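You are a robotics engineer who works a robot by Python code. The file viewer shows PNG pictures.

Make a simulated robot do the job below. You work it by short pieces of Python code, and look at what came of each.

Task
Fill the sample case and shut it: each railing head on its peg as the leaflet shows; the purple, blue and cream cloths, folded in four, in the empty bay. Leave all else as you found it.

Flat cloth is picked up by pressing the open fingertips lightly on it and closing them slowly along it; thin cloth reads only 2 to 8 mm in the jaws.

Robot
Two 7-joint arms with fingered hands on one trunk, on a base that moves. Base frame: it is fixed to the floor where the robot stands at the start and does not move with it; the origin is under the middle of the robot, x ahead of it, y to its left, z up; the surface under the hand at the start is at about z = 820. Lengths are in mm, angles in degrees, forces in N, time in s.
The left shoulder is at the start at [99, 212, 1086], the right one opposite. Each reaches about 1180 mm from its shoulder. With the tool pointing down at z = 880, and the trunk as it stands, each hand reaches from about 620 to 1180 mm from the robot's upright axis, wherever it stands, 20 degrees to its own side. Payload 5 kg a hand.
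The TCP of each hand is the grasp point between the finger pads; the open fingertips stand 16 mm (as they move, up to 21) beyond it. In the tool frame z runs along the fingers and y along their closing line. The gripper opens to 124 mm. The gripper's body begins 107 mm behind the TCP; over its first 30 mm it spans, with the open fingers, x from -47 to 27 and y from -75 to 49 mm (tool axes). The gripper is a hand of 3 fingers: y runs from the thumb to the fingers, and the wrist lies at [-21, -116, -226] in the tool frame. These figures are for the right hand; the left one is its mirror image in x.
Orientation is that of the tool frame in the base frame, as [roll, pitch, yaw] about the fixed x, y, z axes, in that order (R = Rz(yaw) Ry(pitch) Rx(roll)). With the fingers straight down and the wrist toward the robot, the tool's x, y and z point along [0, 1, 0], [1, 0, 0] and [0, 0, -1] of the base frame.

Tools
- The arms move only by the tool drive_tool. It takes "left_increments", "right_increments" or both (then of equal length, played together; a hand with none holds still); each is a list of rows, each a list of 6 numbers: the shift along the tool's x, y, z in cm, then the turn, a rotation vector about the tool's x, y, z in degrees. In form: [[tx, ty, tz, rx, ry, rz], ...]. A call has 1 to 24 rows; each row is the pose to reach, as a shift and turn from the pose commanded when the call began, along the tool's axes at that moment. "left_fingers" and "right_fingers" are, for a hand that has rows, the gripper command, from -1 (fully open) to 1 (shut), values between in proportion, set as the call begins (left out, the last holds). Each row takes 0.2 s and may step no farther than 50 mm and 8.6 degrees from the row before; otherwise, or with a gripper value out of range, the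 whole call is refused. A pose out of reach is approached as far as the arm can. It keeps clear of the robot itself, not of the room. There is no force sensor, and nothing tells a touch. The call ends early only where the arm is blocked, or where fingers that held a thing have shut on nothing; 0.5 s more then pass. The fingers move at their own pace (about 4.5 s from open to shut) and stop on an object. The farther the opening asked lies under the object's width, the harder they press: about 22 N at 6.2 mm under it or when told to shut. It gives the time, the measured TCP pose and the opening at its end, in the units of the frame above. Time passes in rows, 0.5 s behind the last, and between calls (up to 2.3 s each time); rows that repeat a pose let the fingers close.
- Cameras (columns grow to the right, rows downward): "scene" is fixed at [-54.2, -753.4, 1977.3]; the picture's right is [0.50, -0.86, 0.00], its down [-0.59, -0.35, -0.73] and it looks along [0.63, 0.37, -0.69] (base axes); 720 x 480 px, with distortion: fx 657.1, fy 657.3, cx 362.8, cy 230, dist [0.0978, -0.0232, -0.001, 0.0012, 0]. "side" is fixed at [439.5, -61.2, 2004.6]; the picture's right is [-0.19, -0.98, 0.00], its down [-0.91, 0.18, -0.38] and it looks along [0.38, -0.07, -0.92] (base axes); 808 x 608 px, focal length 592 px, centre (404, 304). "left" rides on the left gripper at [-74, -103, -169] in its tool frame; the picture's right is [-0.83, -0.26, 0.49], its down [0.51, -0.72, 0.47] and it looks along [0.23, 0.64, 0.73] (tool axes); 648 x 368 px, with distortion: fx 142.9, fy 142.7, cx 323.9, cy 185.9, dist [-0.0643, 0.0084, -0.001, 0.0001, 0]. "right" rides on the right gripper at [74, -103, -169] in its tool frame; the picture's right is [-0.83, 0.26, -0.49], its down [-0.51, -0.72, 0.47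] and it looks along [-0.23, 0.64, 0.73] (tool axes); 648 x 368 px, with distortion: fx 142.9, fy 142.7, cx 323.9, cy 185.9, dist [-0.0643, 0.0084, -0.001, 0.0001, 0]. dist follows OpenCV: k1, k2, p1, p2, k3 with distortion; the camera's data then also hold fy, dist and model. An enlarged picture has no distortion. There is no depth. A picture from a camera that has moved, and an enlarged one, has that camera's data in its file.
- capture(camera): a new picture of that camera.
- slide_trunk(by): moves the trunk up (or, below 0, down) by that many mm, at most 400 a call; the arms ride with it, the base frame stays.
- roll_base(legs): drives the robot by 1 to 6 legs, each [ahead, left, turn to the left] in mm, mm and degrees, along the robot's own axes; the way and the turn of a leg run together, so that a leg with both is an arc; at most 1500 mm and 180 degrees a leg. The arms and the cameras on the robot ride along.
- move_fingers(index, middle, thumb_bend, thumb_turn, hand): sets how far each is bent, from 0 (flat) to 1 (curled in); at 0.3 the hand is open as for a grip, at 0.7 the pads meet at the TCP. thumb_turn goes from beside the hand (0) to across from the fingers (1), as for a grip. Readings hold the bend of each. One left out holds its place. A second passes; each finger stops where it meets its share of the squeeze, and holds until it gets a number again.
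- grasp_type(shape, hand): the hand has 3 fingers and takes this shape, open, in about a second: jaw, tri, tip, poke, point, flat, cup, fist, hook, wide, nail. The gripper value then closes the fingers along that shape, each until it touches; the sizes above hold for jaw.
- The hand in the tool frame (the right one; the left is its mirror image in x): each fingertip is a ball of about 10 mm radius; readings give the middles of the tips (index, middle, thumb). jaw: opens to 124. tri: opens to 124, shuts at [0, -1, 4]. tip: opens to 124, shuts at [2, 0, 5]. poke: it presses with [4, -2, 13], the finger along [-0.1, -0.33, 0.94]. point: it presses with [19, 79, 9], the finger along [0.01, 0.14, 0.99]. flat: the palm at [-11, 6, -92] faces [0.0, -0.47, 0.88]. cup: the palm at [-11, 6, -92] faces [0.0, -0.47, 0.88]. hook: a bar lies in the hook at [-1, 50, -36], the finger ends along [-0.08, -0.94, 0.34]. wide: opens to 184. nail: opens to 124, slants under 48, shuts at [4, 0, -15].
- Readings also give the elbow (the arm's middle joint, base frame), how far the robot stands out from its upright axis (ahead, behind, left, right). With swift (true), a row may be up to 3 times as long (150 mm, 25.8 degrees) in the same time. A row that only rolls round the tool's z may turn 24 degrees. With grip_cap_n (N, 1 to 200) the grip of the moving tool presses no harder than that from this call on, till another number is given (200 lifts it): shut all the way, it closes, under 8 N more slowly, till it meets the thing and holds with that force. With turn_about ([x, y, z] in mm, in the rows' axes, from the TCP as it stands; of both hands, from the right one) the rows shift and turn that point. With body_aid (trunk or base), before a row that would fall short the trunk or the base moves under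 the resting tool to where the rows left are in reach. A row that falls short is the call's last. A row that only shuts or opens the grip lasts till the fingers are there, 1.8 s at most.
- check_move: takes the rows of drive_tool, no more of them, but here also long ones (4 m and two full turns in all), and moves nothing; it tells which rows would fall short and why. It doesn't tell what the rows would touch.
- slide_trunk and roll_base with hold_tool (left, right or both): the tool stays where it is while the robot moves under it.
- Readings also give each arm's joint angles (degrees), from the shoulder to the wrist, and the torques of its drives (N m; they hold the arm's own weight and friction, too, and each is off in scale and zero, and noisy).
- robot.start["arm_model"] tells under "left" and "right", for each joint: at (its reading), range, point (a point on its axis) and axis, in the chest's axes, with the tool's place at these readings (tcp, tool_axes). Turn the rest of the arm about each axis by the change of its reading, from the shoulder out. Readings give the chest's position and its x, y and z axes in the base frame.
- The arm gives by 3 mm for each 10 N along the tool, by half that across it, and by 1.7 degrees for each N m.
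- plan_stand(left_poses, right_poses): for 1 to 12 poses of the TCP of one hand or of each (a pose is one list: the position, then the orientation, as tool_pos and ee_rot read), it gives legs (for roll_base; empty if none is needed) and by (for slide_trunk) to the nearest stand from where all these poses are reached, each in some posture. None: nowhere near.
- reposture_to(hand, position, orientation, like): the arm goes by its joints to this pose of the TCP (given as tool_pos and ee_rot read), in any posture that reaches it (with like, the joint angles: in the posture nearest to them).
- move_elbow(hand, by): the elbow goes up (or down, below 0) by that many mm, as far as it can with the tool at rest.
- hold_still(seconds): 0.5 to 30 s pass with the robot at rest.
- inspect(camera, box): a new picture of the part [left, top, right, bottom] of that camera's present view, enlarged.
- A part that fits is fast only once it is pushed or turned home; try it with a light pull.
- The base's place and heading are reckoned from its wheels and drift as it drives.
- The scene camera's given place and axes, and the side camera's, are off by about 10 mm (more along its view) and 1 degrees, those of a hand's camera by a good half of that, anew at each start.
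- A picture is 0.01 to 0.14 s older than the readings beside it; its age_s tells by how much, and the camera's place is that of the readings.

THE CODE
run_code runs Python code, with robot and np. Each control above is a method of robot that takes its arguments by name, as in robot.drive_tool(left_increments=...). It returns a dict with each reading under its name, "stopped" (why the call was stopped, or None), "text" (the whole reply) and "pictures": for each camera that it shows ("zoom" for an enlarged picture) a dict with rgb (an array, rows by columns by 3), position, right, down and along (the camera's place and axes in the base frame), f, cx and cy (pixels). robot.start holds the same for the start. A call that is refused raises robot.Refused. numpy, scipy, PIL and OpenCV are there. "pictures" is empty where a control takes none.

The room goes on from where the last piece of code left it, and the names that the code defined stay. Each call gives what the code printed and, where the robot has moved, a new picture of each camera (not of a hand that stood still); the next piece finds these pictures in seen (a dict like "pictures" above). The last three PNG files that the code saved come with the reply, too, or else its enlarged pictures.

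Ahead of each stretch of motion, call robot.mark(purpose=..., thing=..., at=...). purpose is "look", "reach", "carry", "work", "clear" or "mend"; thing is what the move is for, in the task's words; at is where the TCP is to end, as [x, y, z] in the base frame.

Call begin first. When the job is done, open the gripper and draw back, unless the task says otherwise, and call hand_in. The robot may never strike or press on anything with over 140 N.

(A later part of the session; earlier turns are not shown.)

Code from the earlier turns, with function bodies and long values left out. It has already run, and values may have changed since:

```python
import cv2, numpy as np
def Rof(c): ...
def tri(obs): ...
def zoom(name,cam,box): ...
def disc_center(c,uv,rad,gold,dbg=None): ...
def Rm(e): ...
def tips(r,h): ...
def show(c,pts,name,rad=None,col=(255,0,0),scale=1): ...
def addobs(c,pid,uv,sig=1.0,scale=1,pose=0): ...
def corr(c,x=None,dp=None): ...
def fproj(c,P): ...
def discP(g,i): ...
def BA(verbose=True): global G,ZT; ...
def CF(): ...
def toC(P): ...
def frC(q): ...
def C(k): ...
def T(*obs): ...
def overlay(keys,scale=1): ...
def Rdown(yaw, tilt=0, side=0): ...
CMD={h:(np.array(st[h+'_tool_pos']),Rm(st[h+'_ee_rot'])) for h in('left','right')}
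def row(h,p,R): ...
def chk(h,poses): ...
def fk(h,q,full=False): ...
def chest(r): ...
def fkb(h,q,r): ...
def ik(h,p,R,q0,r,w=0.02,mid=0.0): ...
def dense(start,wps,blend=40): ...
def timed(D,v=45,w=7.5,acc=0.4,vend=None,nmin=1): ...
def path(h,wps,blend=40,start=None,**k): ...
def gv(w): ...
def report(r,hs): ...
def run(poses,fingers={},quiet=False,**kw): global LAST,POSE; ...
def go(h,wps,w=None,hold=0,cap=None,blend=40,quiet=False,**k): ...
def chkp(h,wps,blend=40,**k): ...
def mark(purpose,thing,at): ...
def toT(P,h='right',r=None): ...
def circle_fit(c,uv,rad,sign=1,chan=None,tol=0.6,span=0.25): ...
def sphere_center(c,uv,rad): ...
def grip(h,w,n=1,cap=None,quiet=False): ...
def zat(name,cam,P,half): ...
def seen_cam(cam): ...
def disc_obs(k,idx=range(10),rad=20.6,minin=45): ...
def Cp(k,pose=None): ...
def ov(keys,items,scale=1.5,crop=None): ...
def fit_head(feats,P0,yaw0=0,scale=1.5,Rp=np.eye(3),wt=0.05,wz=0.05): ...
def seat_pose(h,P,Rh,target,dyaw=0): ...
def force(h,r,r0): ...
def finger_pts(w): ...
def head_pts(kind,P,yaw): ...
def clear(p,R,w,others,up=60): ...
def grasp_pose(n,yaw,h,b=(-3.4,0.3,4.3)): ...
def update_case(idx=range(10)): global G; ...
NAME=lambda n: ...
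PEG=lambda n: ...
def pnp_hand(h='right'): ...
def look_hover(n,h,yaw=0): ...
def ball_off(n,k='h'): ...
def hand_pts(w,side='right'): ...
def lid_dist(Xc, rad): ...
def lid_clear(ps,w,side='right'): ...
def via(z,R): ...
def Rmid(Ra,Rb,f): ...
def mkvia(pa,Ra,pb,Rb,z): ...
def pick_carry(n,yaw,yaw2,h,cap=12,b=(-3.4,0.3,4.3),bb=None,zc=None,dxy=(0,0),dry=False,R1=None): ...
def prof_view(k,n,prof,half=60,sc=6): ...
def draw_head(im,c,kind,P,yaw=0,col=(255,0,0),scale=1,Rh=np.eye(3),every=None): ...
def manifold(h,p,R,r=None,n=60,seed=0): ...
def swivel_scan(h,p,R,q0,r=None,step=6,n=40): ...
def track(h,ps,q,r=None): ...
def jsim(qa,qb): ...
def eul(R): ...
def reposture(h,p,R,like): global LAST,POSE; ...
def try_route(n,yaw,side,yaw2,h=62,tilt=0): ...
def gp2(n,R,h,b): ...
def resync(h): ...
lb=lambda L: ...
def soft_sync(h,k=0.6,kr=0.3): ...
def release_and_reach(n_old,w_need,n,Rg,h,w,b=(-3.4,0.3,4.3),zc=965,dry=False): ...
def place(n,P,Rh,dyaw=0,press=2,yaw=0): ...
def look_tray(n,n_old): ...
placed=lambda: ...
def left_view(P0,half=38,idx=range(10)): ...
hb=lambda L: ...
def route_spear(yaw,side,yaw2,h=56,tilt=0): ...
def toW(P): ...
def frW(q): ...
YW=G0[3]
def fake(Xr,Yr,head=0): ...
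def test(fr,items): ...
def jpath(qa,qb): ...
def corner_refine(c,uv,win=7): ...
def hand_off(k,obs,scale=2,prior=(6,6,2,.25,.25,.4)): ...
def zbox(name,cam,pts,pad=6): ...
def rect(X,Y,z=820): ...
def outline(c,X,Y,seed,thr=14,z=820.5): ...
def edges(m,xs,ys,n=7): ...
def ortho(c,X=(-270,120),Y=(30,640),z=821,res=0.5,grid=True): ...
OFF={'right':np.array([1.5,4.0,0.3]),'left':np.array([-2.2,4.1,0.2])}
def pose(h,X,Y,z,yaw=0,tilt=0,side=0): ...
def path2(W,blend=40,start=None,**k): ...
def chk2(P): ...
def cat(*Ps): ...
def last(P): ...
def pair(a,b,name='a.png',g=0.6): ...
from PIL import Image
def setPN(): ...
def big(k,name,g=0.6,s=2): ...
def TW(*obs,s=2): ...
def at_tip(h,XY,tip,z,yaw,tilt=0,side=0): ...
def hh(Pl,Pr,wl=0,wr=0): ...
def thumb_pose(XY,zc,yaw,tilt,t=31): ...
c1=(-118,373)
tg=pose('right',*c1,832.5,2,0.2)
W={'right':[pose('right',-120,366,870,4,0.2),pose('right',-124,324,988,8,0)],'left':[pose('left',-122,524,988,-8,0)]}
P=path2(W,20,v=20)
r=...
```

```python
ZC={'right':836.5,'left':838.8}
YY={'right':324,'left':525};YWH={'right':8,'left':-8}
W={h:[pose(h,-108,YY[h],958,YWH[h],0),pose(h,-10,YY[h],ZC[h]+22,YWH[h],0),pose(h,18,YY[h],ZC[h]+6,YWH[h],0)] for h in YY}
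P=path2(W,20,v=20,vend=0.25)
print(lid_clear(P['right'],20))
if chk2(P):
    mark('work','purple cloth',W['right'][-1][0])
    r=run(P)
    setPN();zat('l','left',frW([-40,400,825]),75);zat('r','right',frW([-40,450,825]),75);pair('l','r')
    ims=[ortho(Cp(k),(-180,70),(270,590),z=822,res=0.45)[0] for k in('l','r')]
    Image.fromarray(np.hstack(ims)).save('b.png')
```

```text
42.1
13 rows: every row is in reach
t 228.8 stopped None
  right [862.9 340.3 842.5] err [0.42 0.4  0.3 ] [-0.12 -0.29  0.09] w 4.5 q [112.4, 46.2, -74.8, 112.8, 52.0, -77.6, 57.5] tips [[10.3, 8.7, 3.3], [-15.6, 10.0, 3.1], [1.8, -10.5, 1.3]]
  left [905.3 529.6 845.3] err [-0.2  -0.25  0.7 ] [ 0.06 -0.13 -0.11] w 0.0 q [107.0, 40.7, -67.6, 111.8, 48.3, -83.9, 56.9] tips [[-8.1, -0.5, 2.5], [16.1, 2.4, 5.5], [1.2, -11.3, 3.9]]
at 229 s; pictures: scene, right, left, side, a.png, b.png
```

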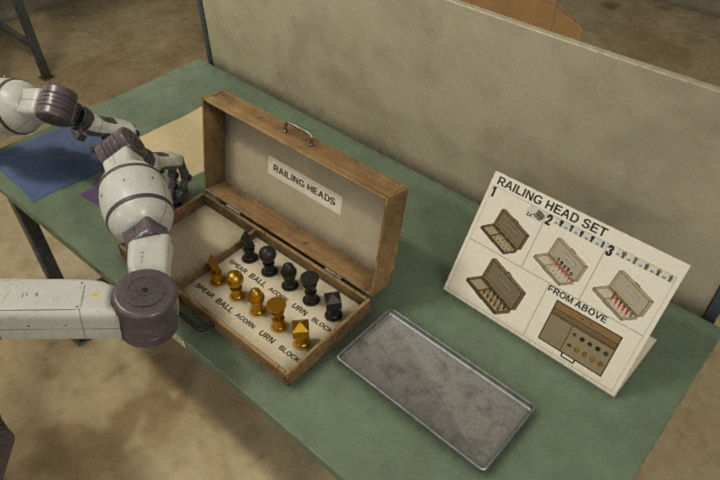

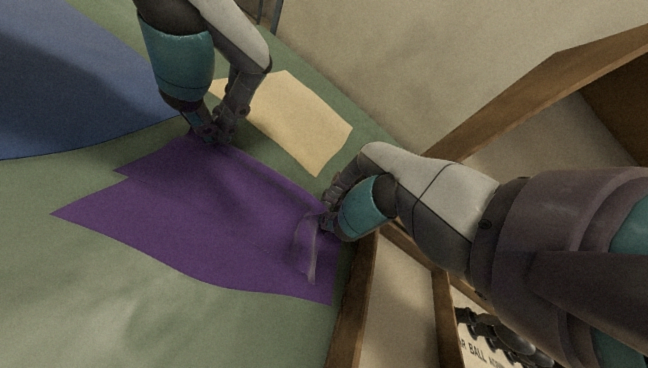

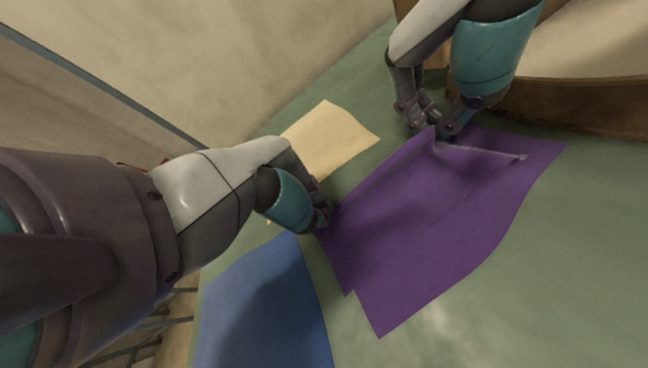

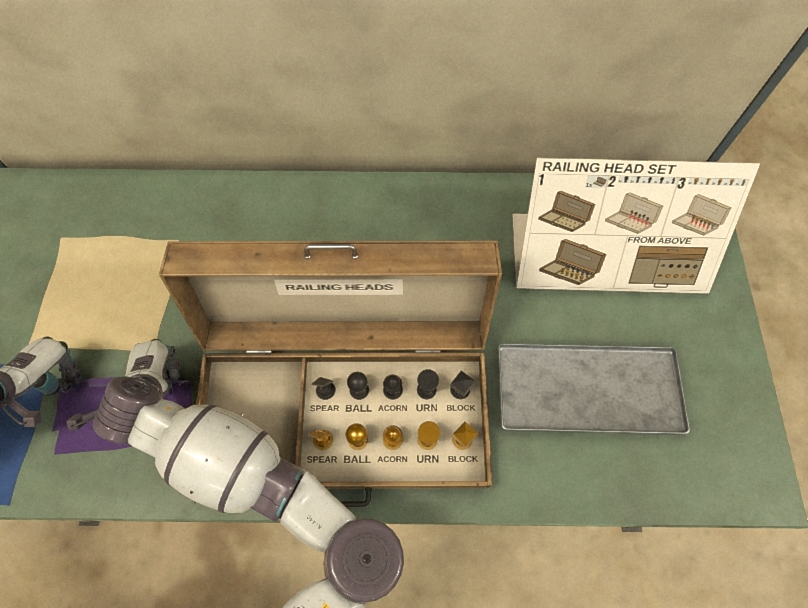

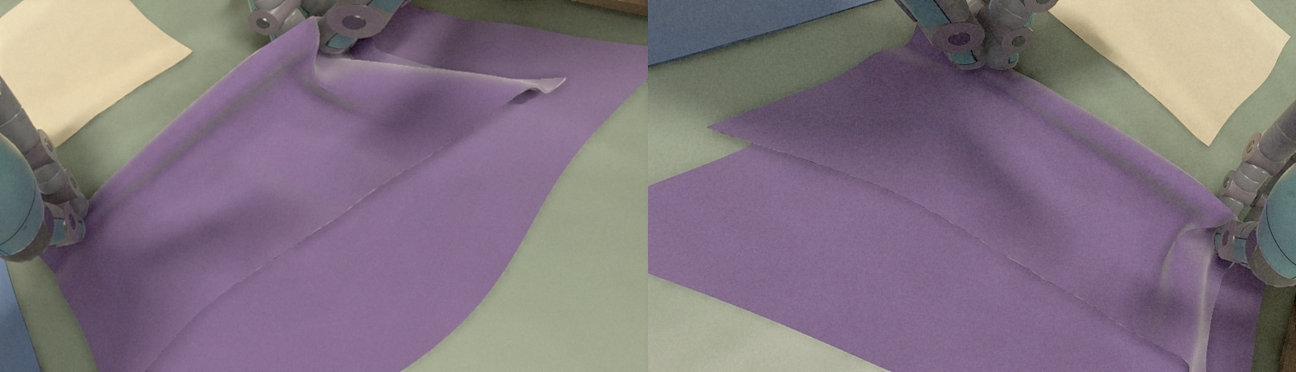

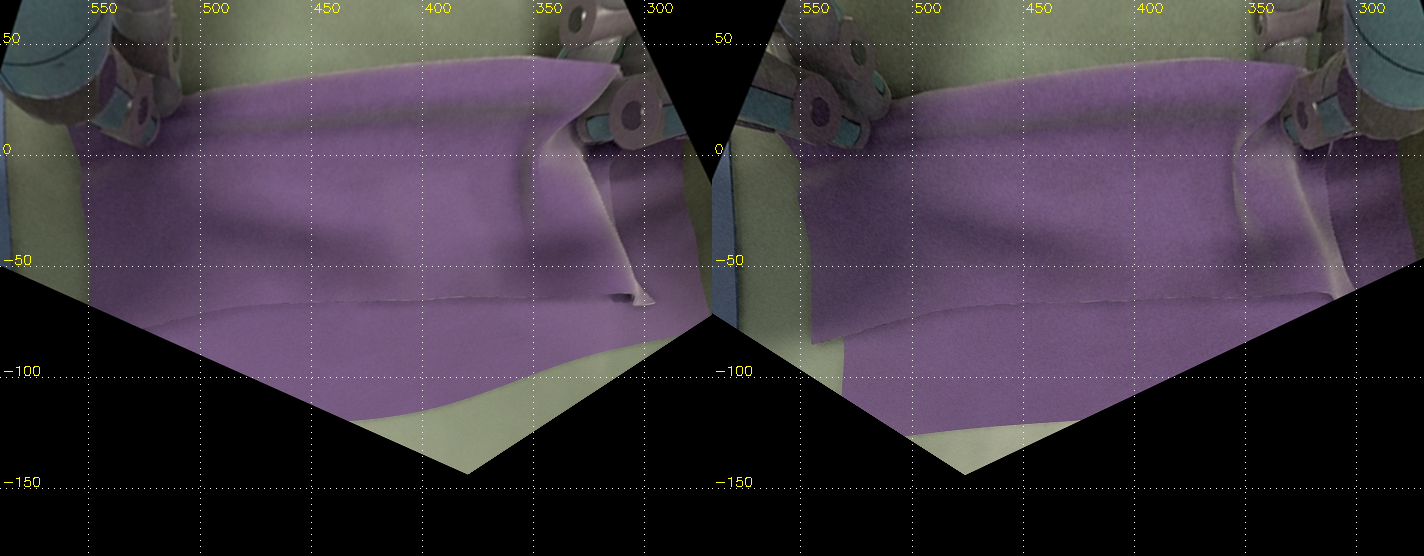

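```python
zbox('s','side',rect((-160,50),(440,580)));zat('l','left',frW([-80,520,822]),70);zat('r','right',frW([-80,520,822]),55)
ims=[ortho(Cp(k) if k!='s' else C(k),(-160,50),(460,590),z=821.5,res=0.28)[0] for k in('s','l','r')]
Image.fromarray(np.hstack(ims)).save('a.png')
zat('l2','left',frW([-35,310,826]),36);zat('r2','right',frW([-35,310,826]),50);pair('l2','r2','b.png',0.5)
```

```text
at 229 s; pictures: a.png, b.png
```

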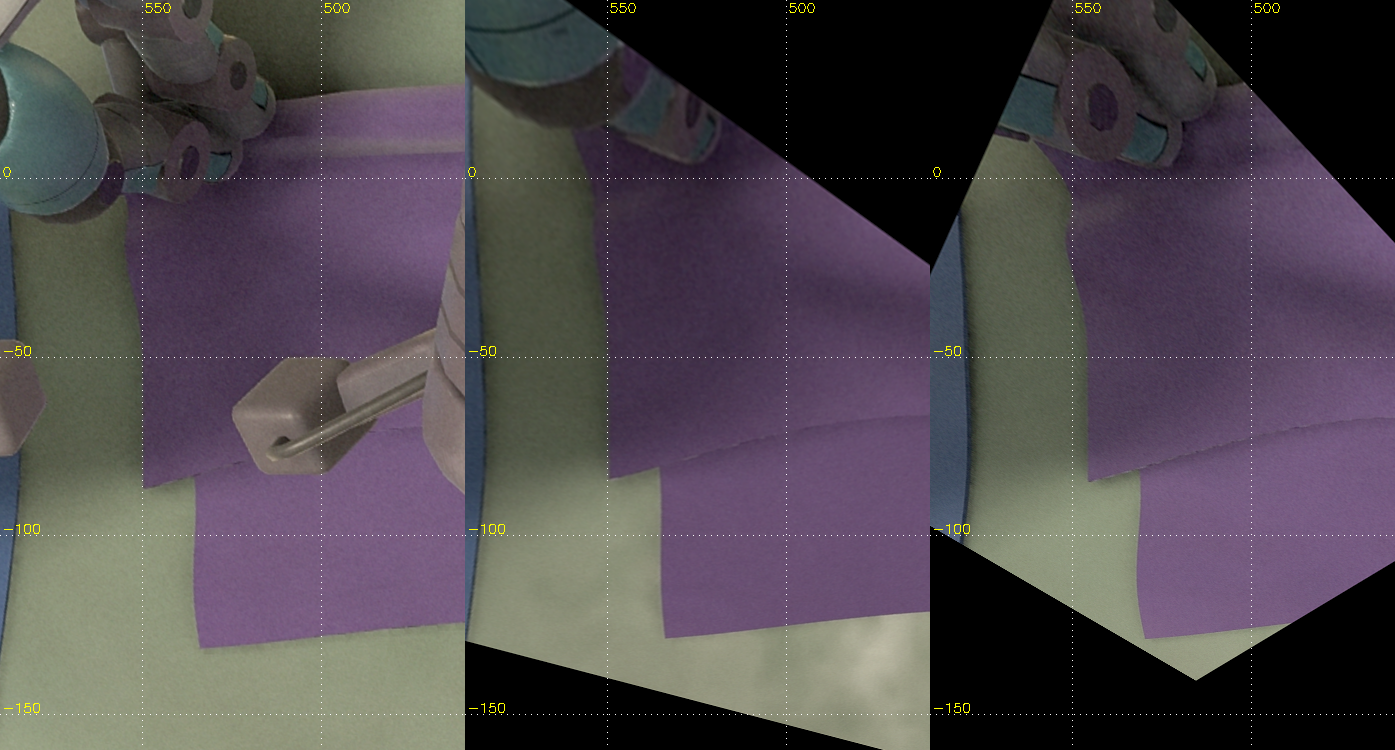

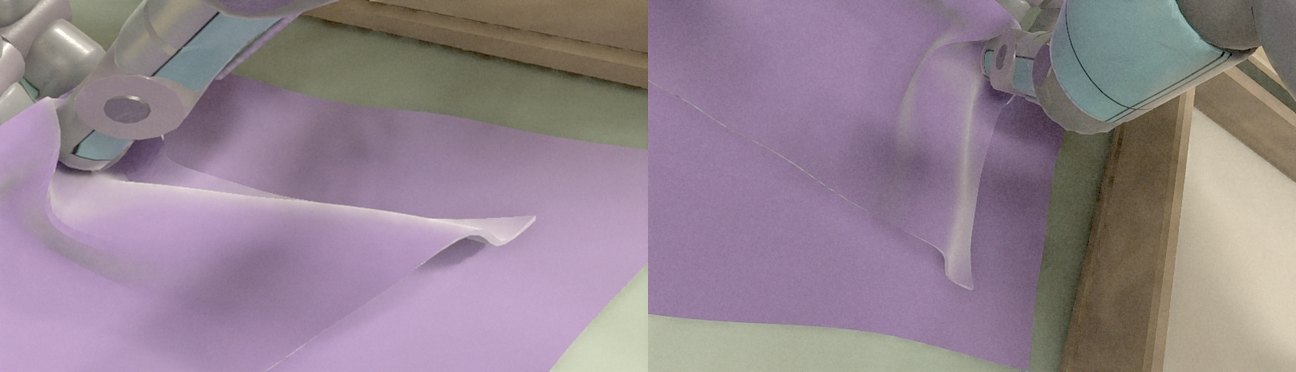

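```python
ZT={'right':832.1,'left':835.3}   # told height of the thumb-tip centre when it bears on one layer
def thumbP(h,XY,dz,yaw,tilt,t):
    R=Rdown(YW+yaw,tilt);p=frW([XY[0],XY[1],0])-R@np.array([0,-t,3.3])-OFF[h]*[1,1,0];p[2]+=ZT[h]+dz;return p,R
p0,R0=CMD['left']
mark('mend','purple cloth',thumbP('left',(-122,545),0,-8,12,27)[0])
wps=[(p0+[0,0,22],R0),thumbP('left',(-74,545),22,-8,12,27),thumbP('left',(-76,545),-2.5,-8,12,27)]
Pl=[CMD['left']]*2+path('left',wps,12,v=24,vend=0.15)
if chk2({'left':Pl}):
    r=run({'left':Pl},{'left':gv(32)})
    setPN();zat('l','left',frW([-76,540,822]),45);zat('r','right',frW([-76,540,822]),36);pair('l','r')
    zbox('s','side',rect((-160,50),(440,580)));Image.fromarray(ortho(C('s'),(-160,50),(440,590),z=821.5,res=0.28)[0]).save('b.png')
```

```text
11 rows: every row is in reach
t 232.3 stopped None
  left [842.  563.  844.1] err [-0.9  -0.11  2.46] [ 0.07  0.19 -0.01] w 30.8 q [102.2, 49.4, -68.5, 128.8, 34.8, -81.6, 66.3] tips [[-8.5, 26.5, 4.8], [14.7, 25.6, 4.3], [-0.1, -25.9, 2.9]]
at 232 s; pictures: scene, left, side, a.png, b.png
```

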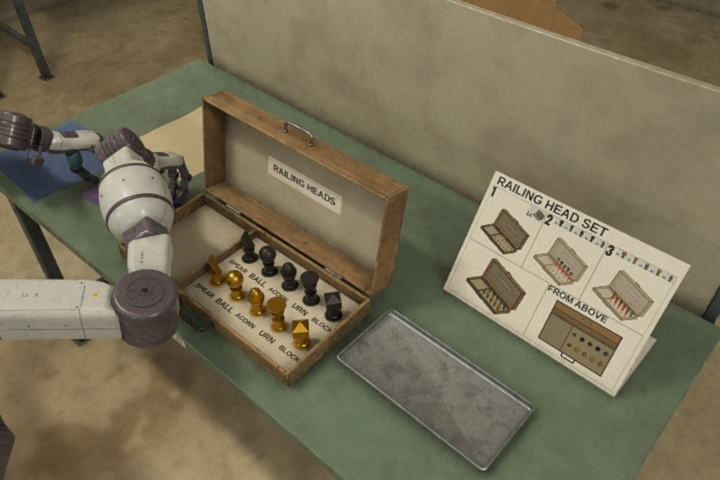

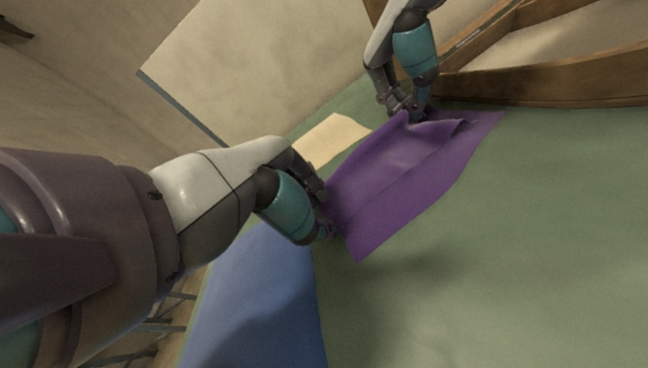

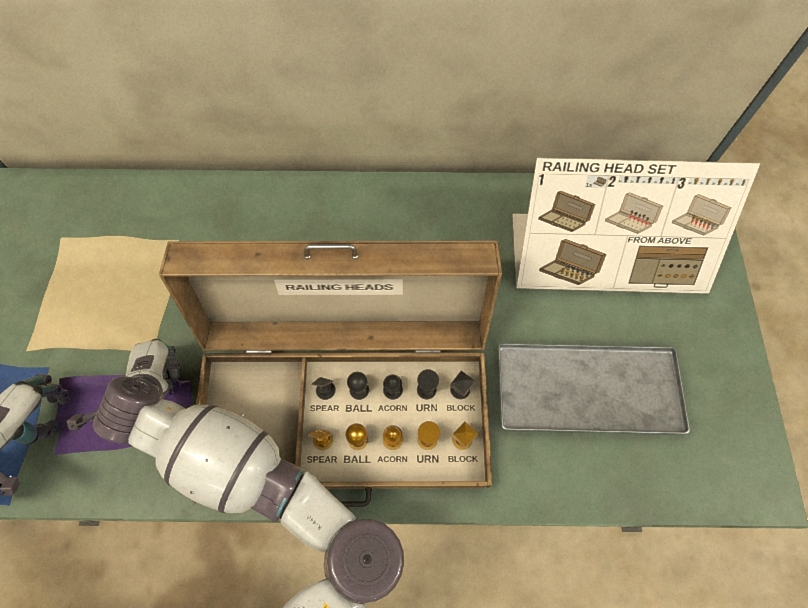

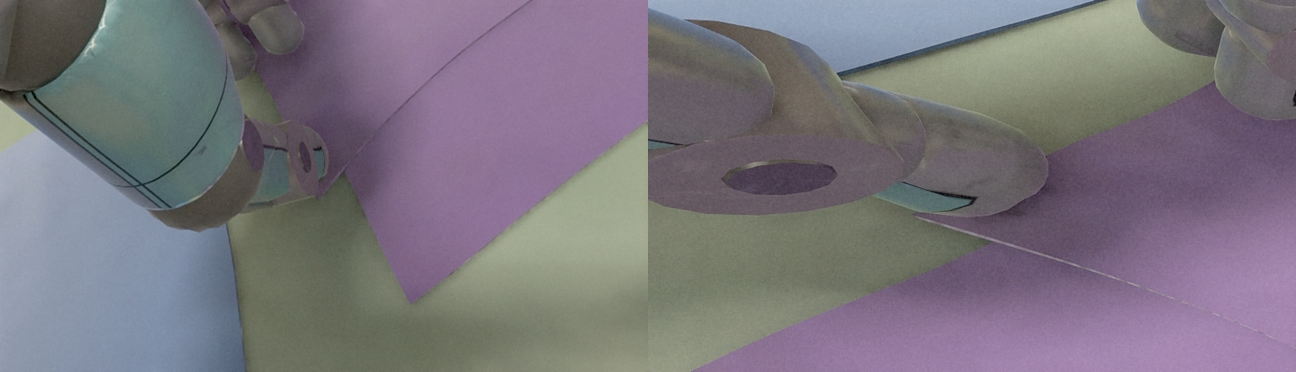

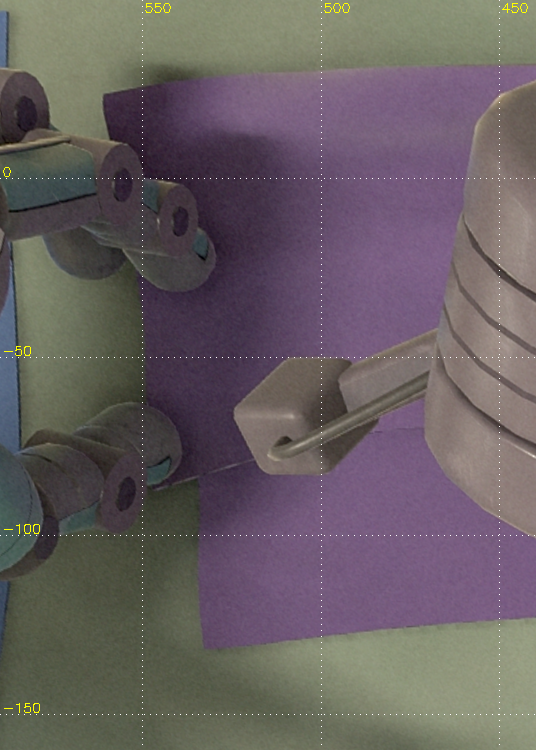

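```python
r=go('left',[thumbP('left',(-122,544),-2.5,-8,12,27)],v=8)
setPN();zat('l','left',frW([-70,470,822]),95);zat('r','right',frW([-70,440,822]),90)
zbox('s','side',rect((-160,50),(260,580)))
ims=[ortho(Cp(k) if k!='s' else C(k),(-170,60),(260,590),z=821.5,res=0.45)[0] for k in('l','r')]
Image.fromarray(np.hstack(ims)).save('a.png');Image.fromarray(ortho(C('s'),(-160,50),(440,590),z=821.5,res=0.28)[0]).save('b.png')
```

```text
t 234.4 stopped None
  left [798.3 571.4 844.5] err [ 0.65 -0.05  2.86] [ 0.07  0.19 -0.01] w 31.2 q [101.4, 51.0, -68.8, 135.0, 33.8, -85.0, 69.6] tips [[-8.5, 26.5, 4.8], [14.7, 25.6, 4.3], [-0.3, -26.8, 3.8]]
at 234 s; pictures: scene, left, side, a.png, b.png
```

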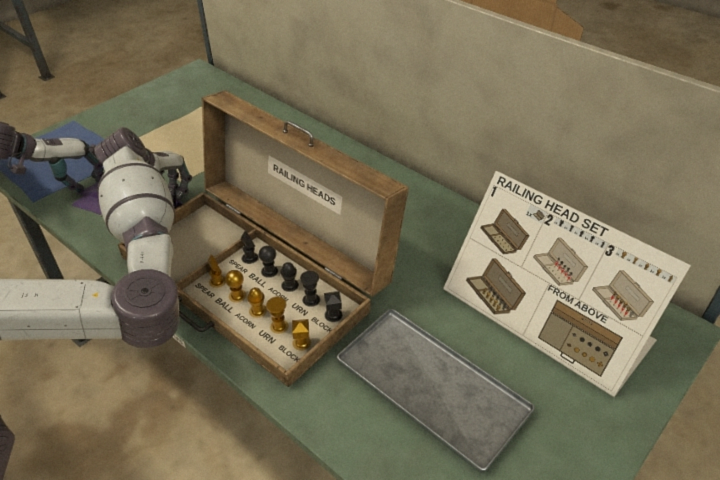

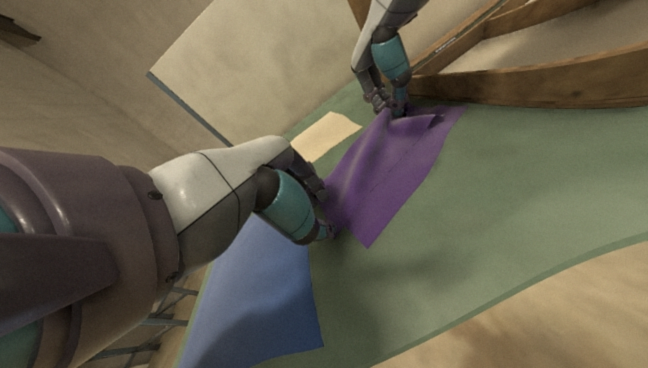

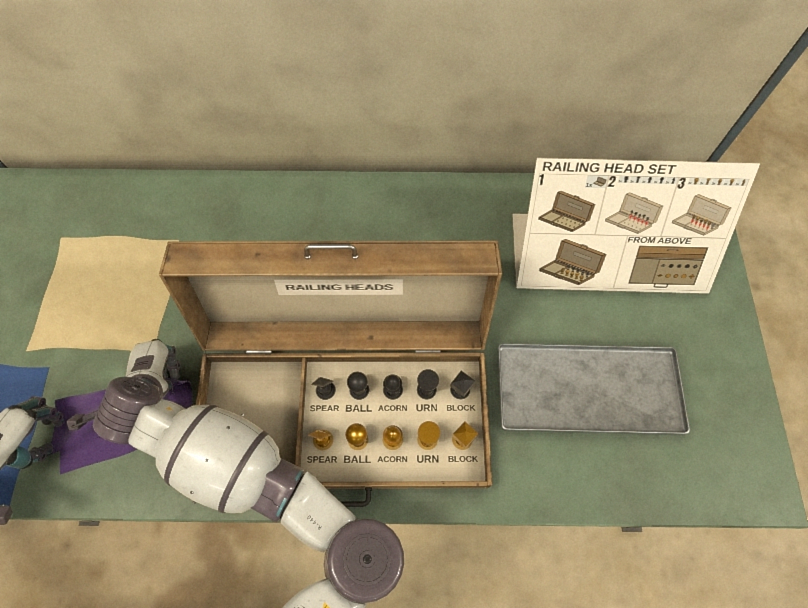

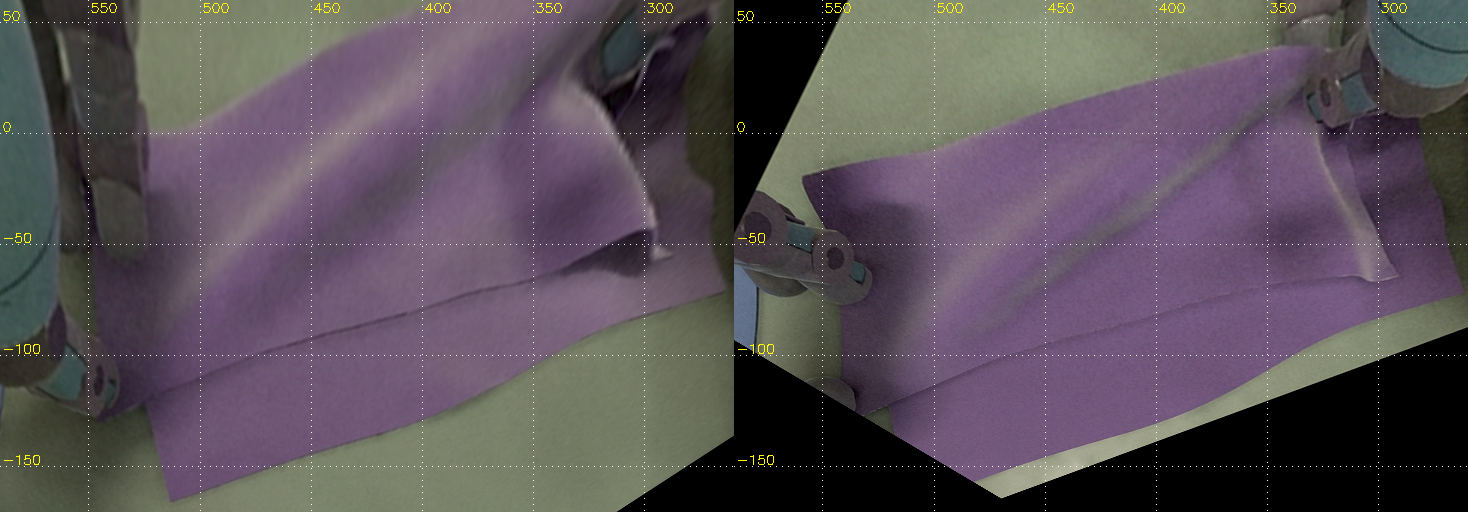

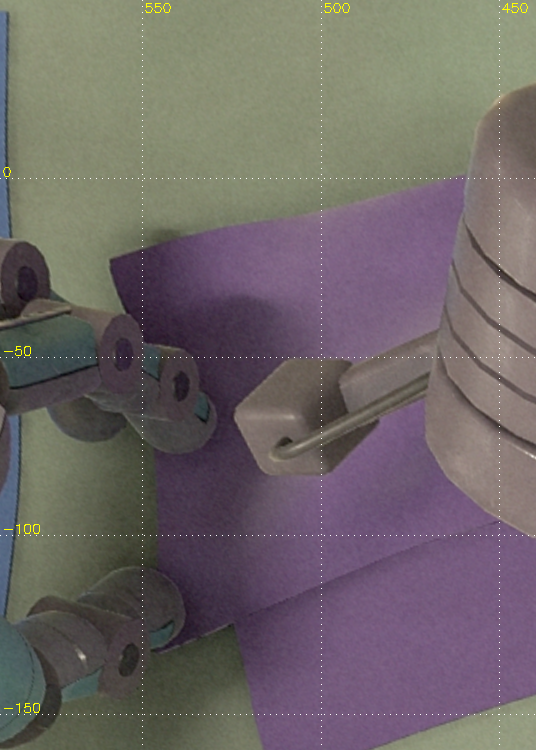

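```python
p0,R0=CMD['right'];ex=frW([1,0,0])-frW([0,0,0]);ey=frW([0,1,0])-frW([0,0,0])
a=(p0+ex*16,R0);b=(p0+ex*24+[0,0,36],R0)
c_=thumbP('right',(-124,417),32,88,0,26);d=thumbP('right',(-124,417),-4,88,0,26)
Pr=[CMD['right']]+path('right',[a],v=5)
Pr+=path('right',[b,c_,d],18,start=Pr[-1],v=35,vend=0.15)
print(min(hh(CMD['left'],p,31,30)[0] for p in Pr),hh(thumbP('left',(-167,538),-2.5,-8,12,27),d,31,30),lid_clear(Pr,30))
if chk2({'right':Pr}):
    mark('mend','purple cloth',d[0])
    r=run({'right':Pr},{'right':gv(30)})
    setPN();zat('l','left',frW([-90,430,822]),70);zat('r','right',frW([-70,420,822]),95);pair('l','r')
    zbox('s','side',rect((-180,70),(260,580)));Image.fromarray(ortho(C('s'),(-190,80),(250,590),z=821.5,res=0.35)[0]).save('b.png')
```

```text
19.8 (6.8, array([ -9.,  42., -24.,  12.]), array([-18.,  48., -39.,  12.])) 36.6
23 rows: every row is in reach
t 240.0 stopped None
  right [747.8 482.1 836.8] err [-0.39  0.59  5.4 ] [-0.36 -0.22  0.19] w 30.6 q [109.8, 42.2, -72.4, 113.8, 93.8, -65.9, -21.2] tips [[8.9, 24.6, 4.4], [-16.3, 25.6, 5.3], [0.0, -26.2, 2.6]]
at 240 s; pictures: scene, right, side, a.png, b.png
```

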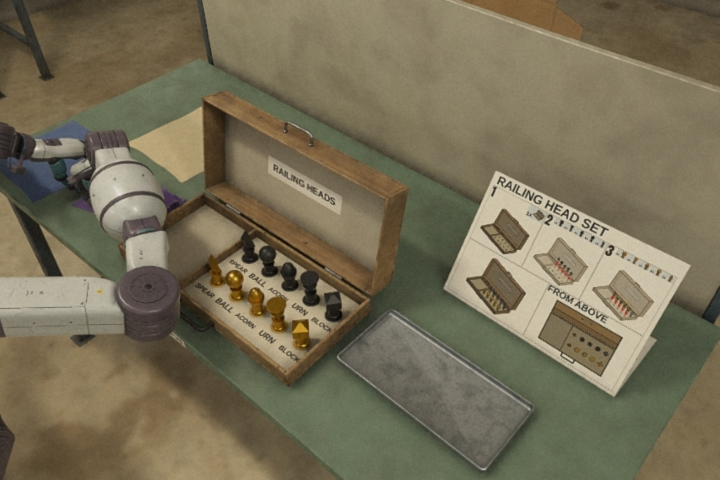

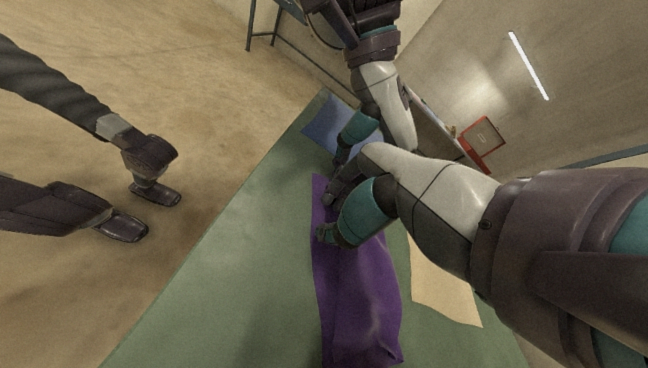

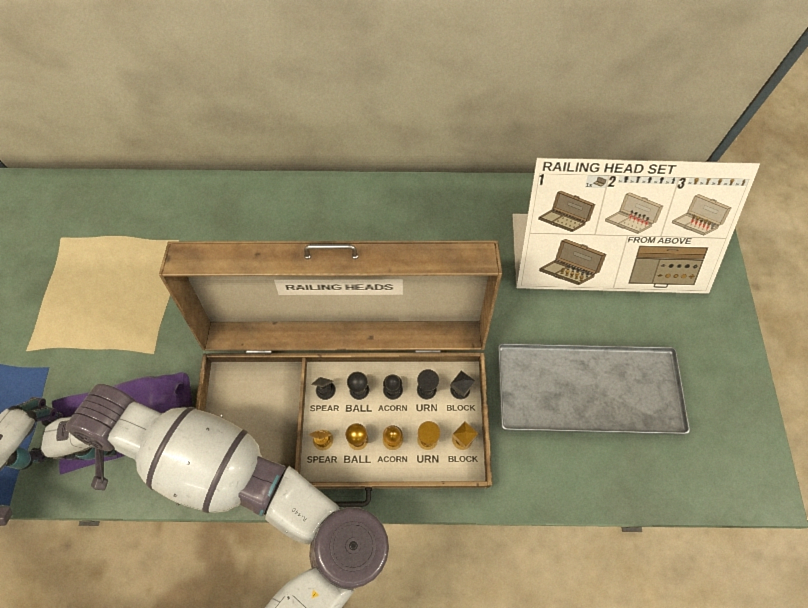

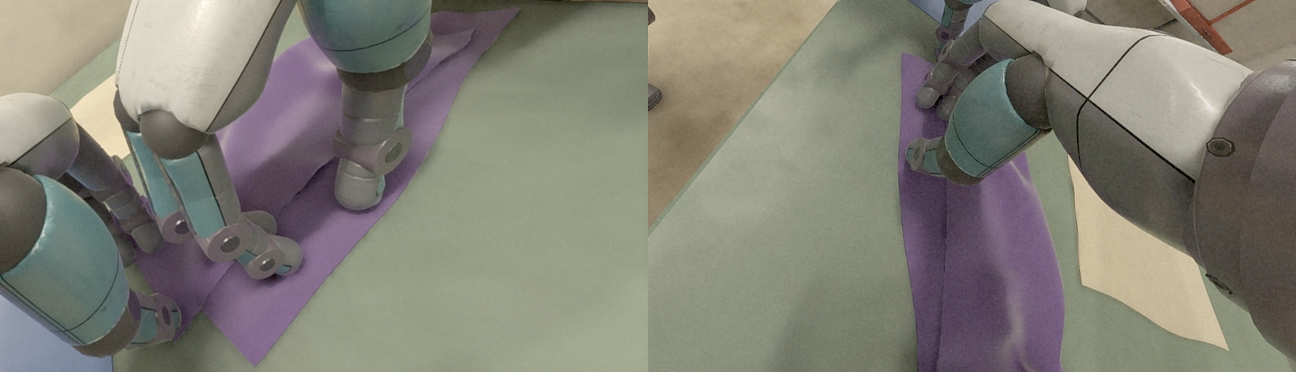

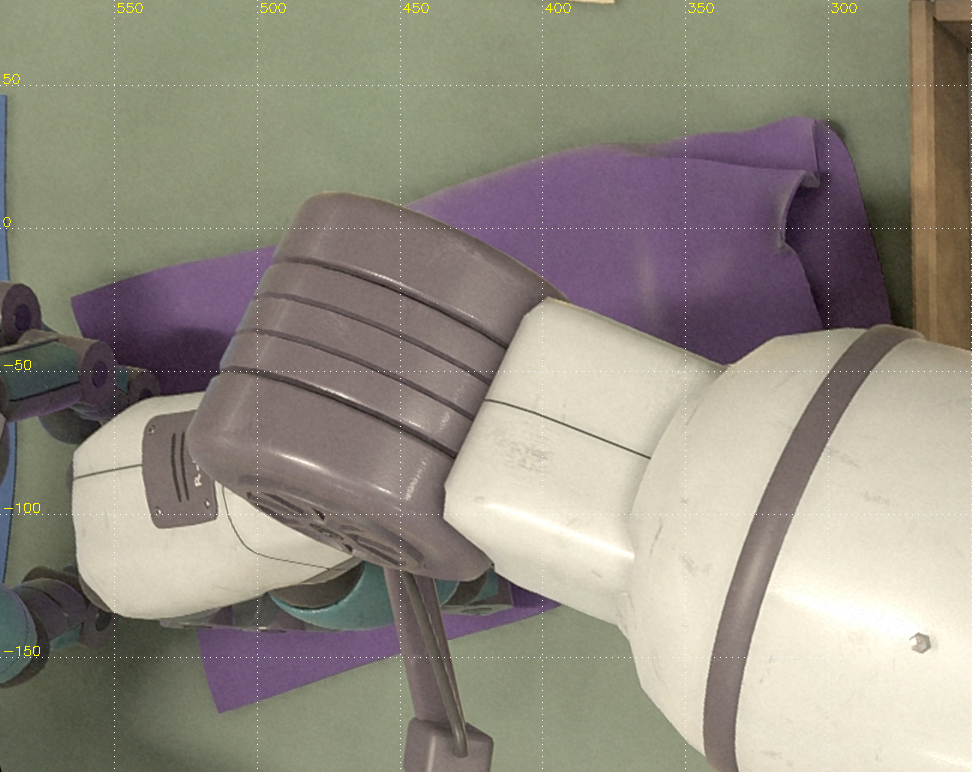

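```python
a=thumbP('right',(-124,417),8,90,0,26);b=thumbP('right',(-126,418),8,124,0,26);d=thumbP('right',(-126,418),-4,126,0,26)
Pr=path('right',[a,b,d],5,v=10,w=7.5,vend=0.3)
print(min(hh(CMD['left'],p,31,30)[0] for p in Pr),hh(thumbP('left',(-167,538),-2.5,-8,12,27),d,31,30),lid_clear(Pr,30))
if chk2({'right':Pr}):
    mark('mend','purple cloth',d[0])
    r=run({'right':Pr})
    setPN();zat('l','left',frW([-120,470,822]),60);zat('r','right',frW([-110,460,822]),70);pair('l','r')
```

```text
23.3 (18.2, array([ -8.,  30., -95.,  20.]), array([-15.,  30., -95.,  20.])) 136.0
9 rows: every row is in reach
t 242.2 stopped None
  right [729.7 482.1 836.9] err [0.12 0.77 5.5 ] [ 0.04 -0.09  0.19] w 30.6 q [109.6, 35.8, -71.2, 104.7, 111.1, -82.9, -59.6] tips [[7.6, 25.1, 5.7], [-16.5, 24.0, 4.8], [0.0, -26.2, 2.6]]
at 242 s; pictures: scene, right, side, a.png
```

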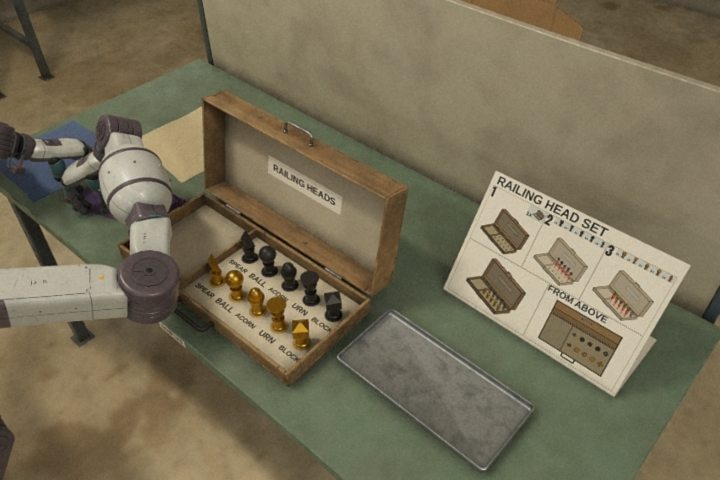

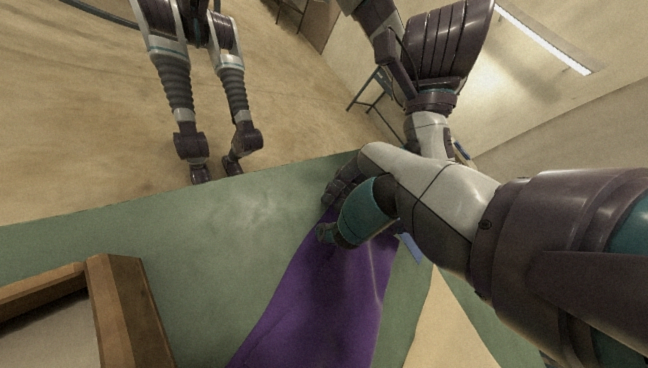

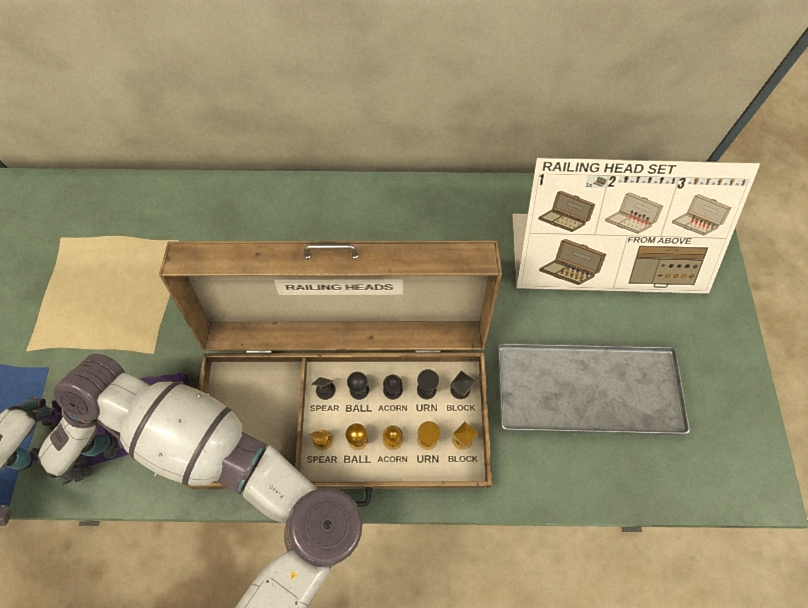

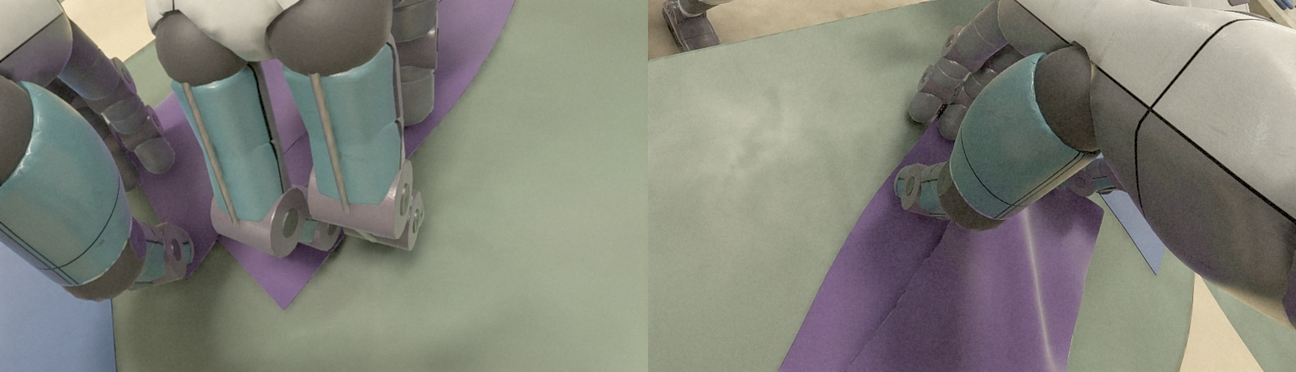

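```python
tg=thumbP('left',(-165,537),-2.5,-8,12,27)
mark('mend','purple cloth',tg[0])
r=go('left',[tg],v=8)
setPN();zat('l','left',frW([-120,490,822]),60);zat('r','right',frW([-60,480,822]),60);pair('l','r')
zbox('s','side',rect((-190,70),(260,580)));Image.fromarray(ortho(C('s'),(-200,80),(250,590),z=821.5,res=0.35)[0]).save('b.png')
```

```text
t 244.2 stopped None
  left [753.6 573.3 844.4] err [-0.52 -0.    2.76] [-0.    0.   -0.01] w 31.6 q [100.8, 51.1, -69.5, 140.7, 32.5, -89.2, 73.0] tips [[-8.5, 26.5, 4.8], [14.7, 25.6, 4.3], [0.5, -26.9, 4.1]]
at 244 s; pictures: scene, right, left, side, a.png, b.png
```

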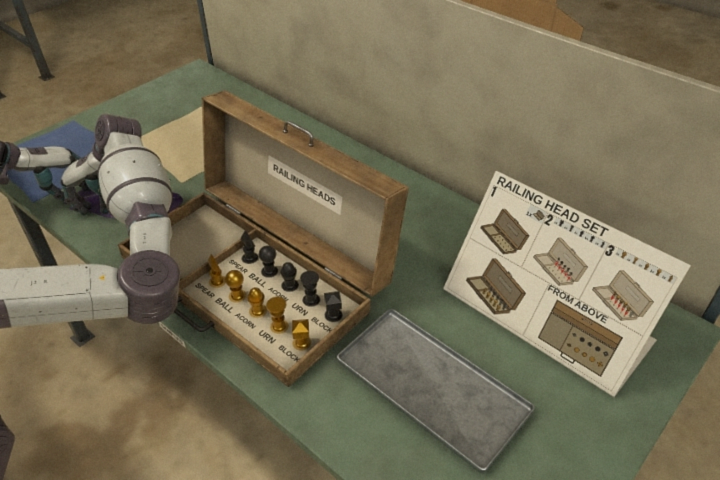

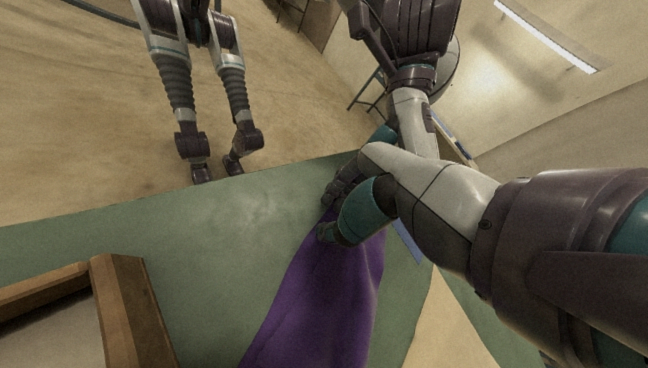

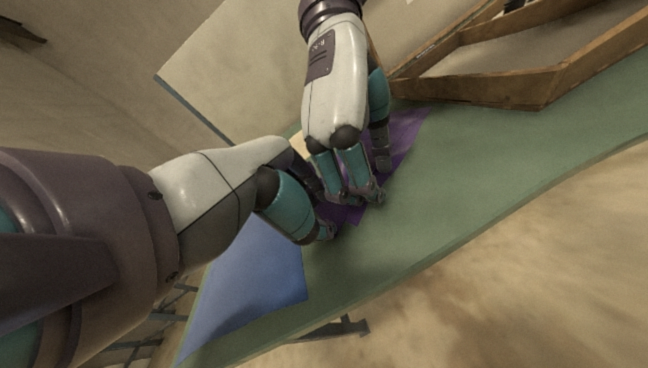

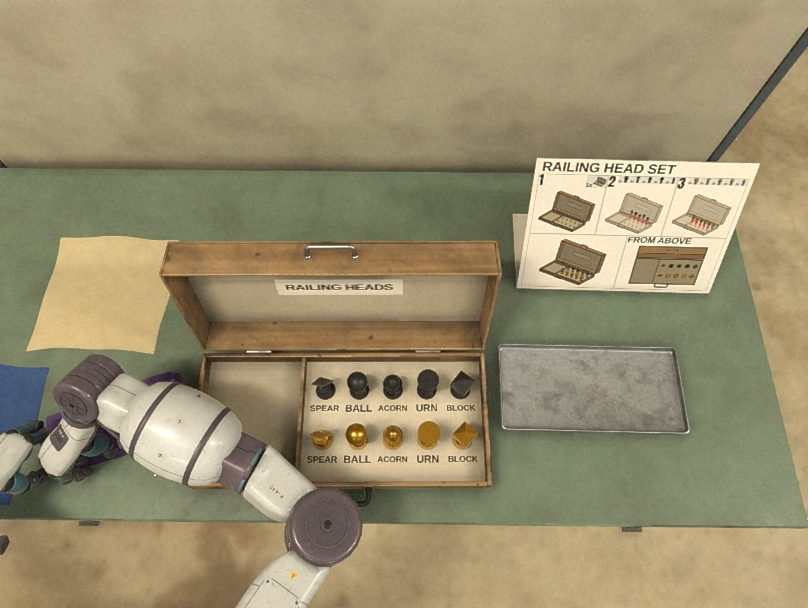

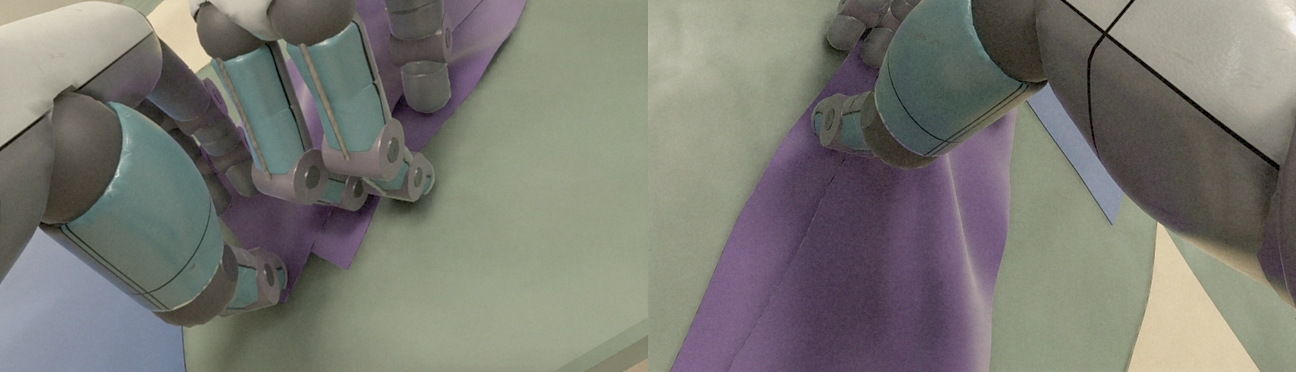

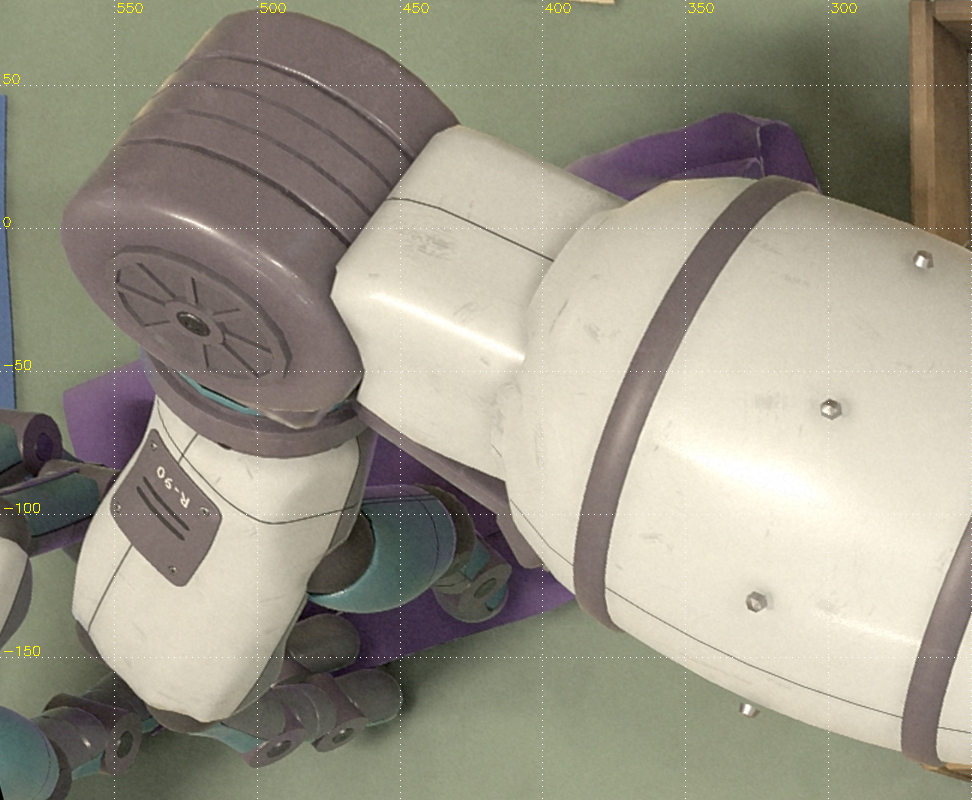

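```python
W={'right':[(CMD['right'][0]+[0,0,45],CMD['right'][1]),pose('right',-105,345,940,105,0)],
   'left':[(CMD['left'][0]+[0,0,45],CMD['left'][1]),pose('left',-130,545,940,-60,0)]}
P=path2(W,25,v=35)
print(min(hh(a,b,58,58)[0] for a,b in zip(P['left'],P['right'])),lid_clear(P['right'],58))
if chk2(P):
    mark('reach','purple cloth',W['right'][-1][0])
    r=run(P,{'left':gv(58),'right':gv(58)})
    setPN();zbox('l','left',rect((-190,60),(270,580)));zbox('r','right',rect((-190,60),(270,580)));zbox('s','side',rect((-190,70),(260,580)))
    ims=[ortho(Cp(k) if k!='s' else C(k),(-200,70),(255,590),z=822,res=0.45)[0] for k in('l','r','s')]
    Image.fromarray(np.hstack(ims[:2])).save('a.png');Image.fromarray(ims[2]).save('b.png');pair('l','r','c.png')
```

```text
19.5 122.9
10 rows: every row is in reach
t 246.7 stopped None
  right [742.5 382.4 939.9] err [-0.06  0.71  0.2 ] [ 0.11 -0.09  0.09] w 58.6 q [115.6, 47.1, -65.9, 106.5, 114.3, -81.7, -45.7] tips [[8.3, 38.8, 4.9], [-15.8, 39.4, 5.3], [-0.4, -40.1, 3.4]]
  left [762.5 581.7 940.8] err [0.03 0.09 1.  ] [-0.09 -0.03 -0.11] w 56.3 q [111.2, 54.8, -60.7, 124.0, 87.3, -71.9, 7.6] tips [[-8.1, 39.0, 5.0], [15.1, 38.7, 4.9], [-0.3, -40.0, 3.8]]
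at 247 s; pictures: scene, right, left, side, a.png, b.png, c.png
```

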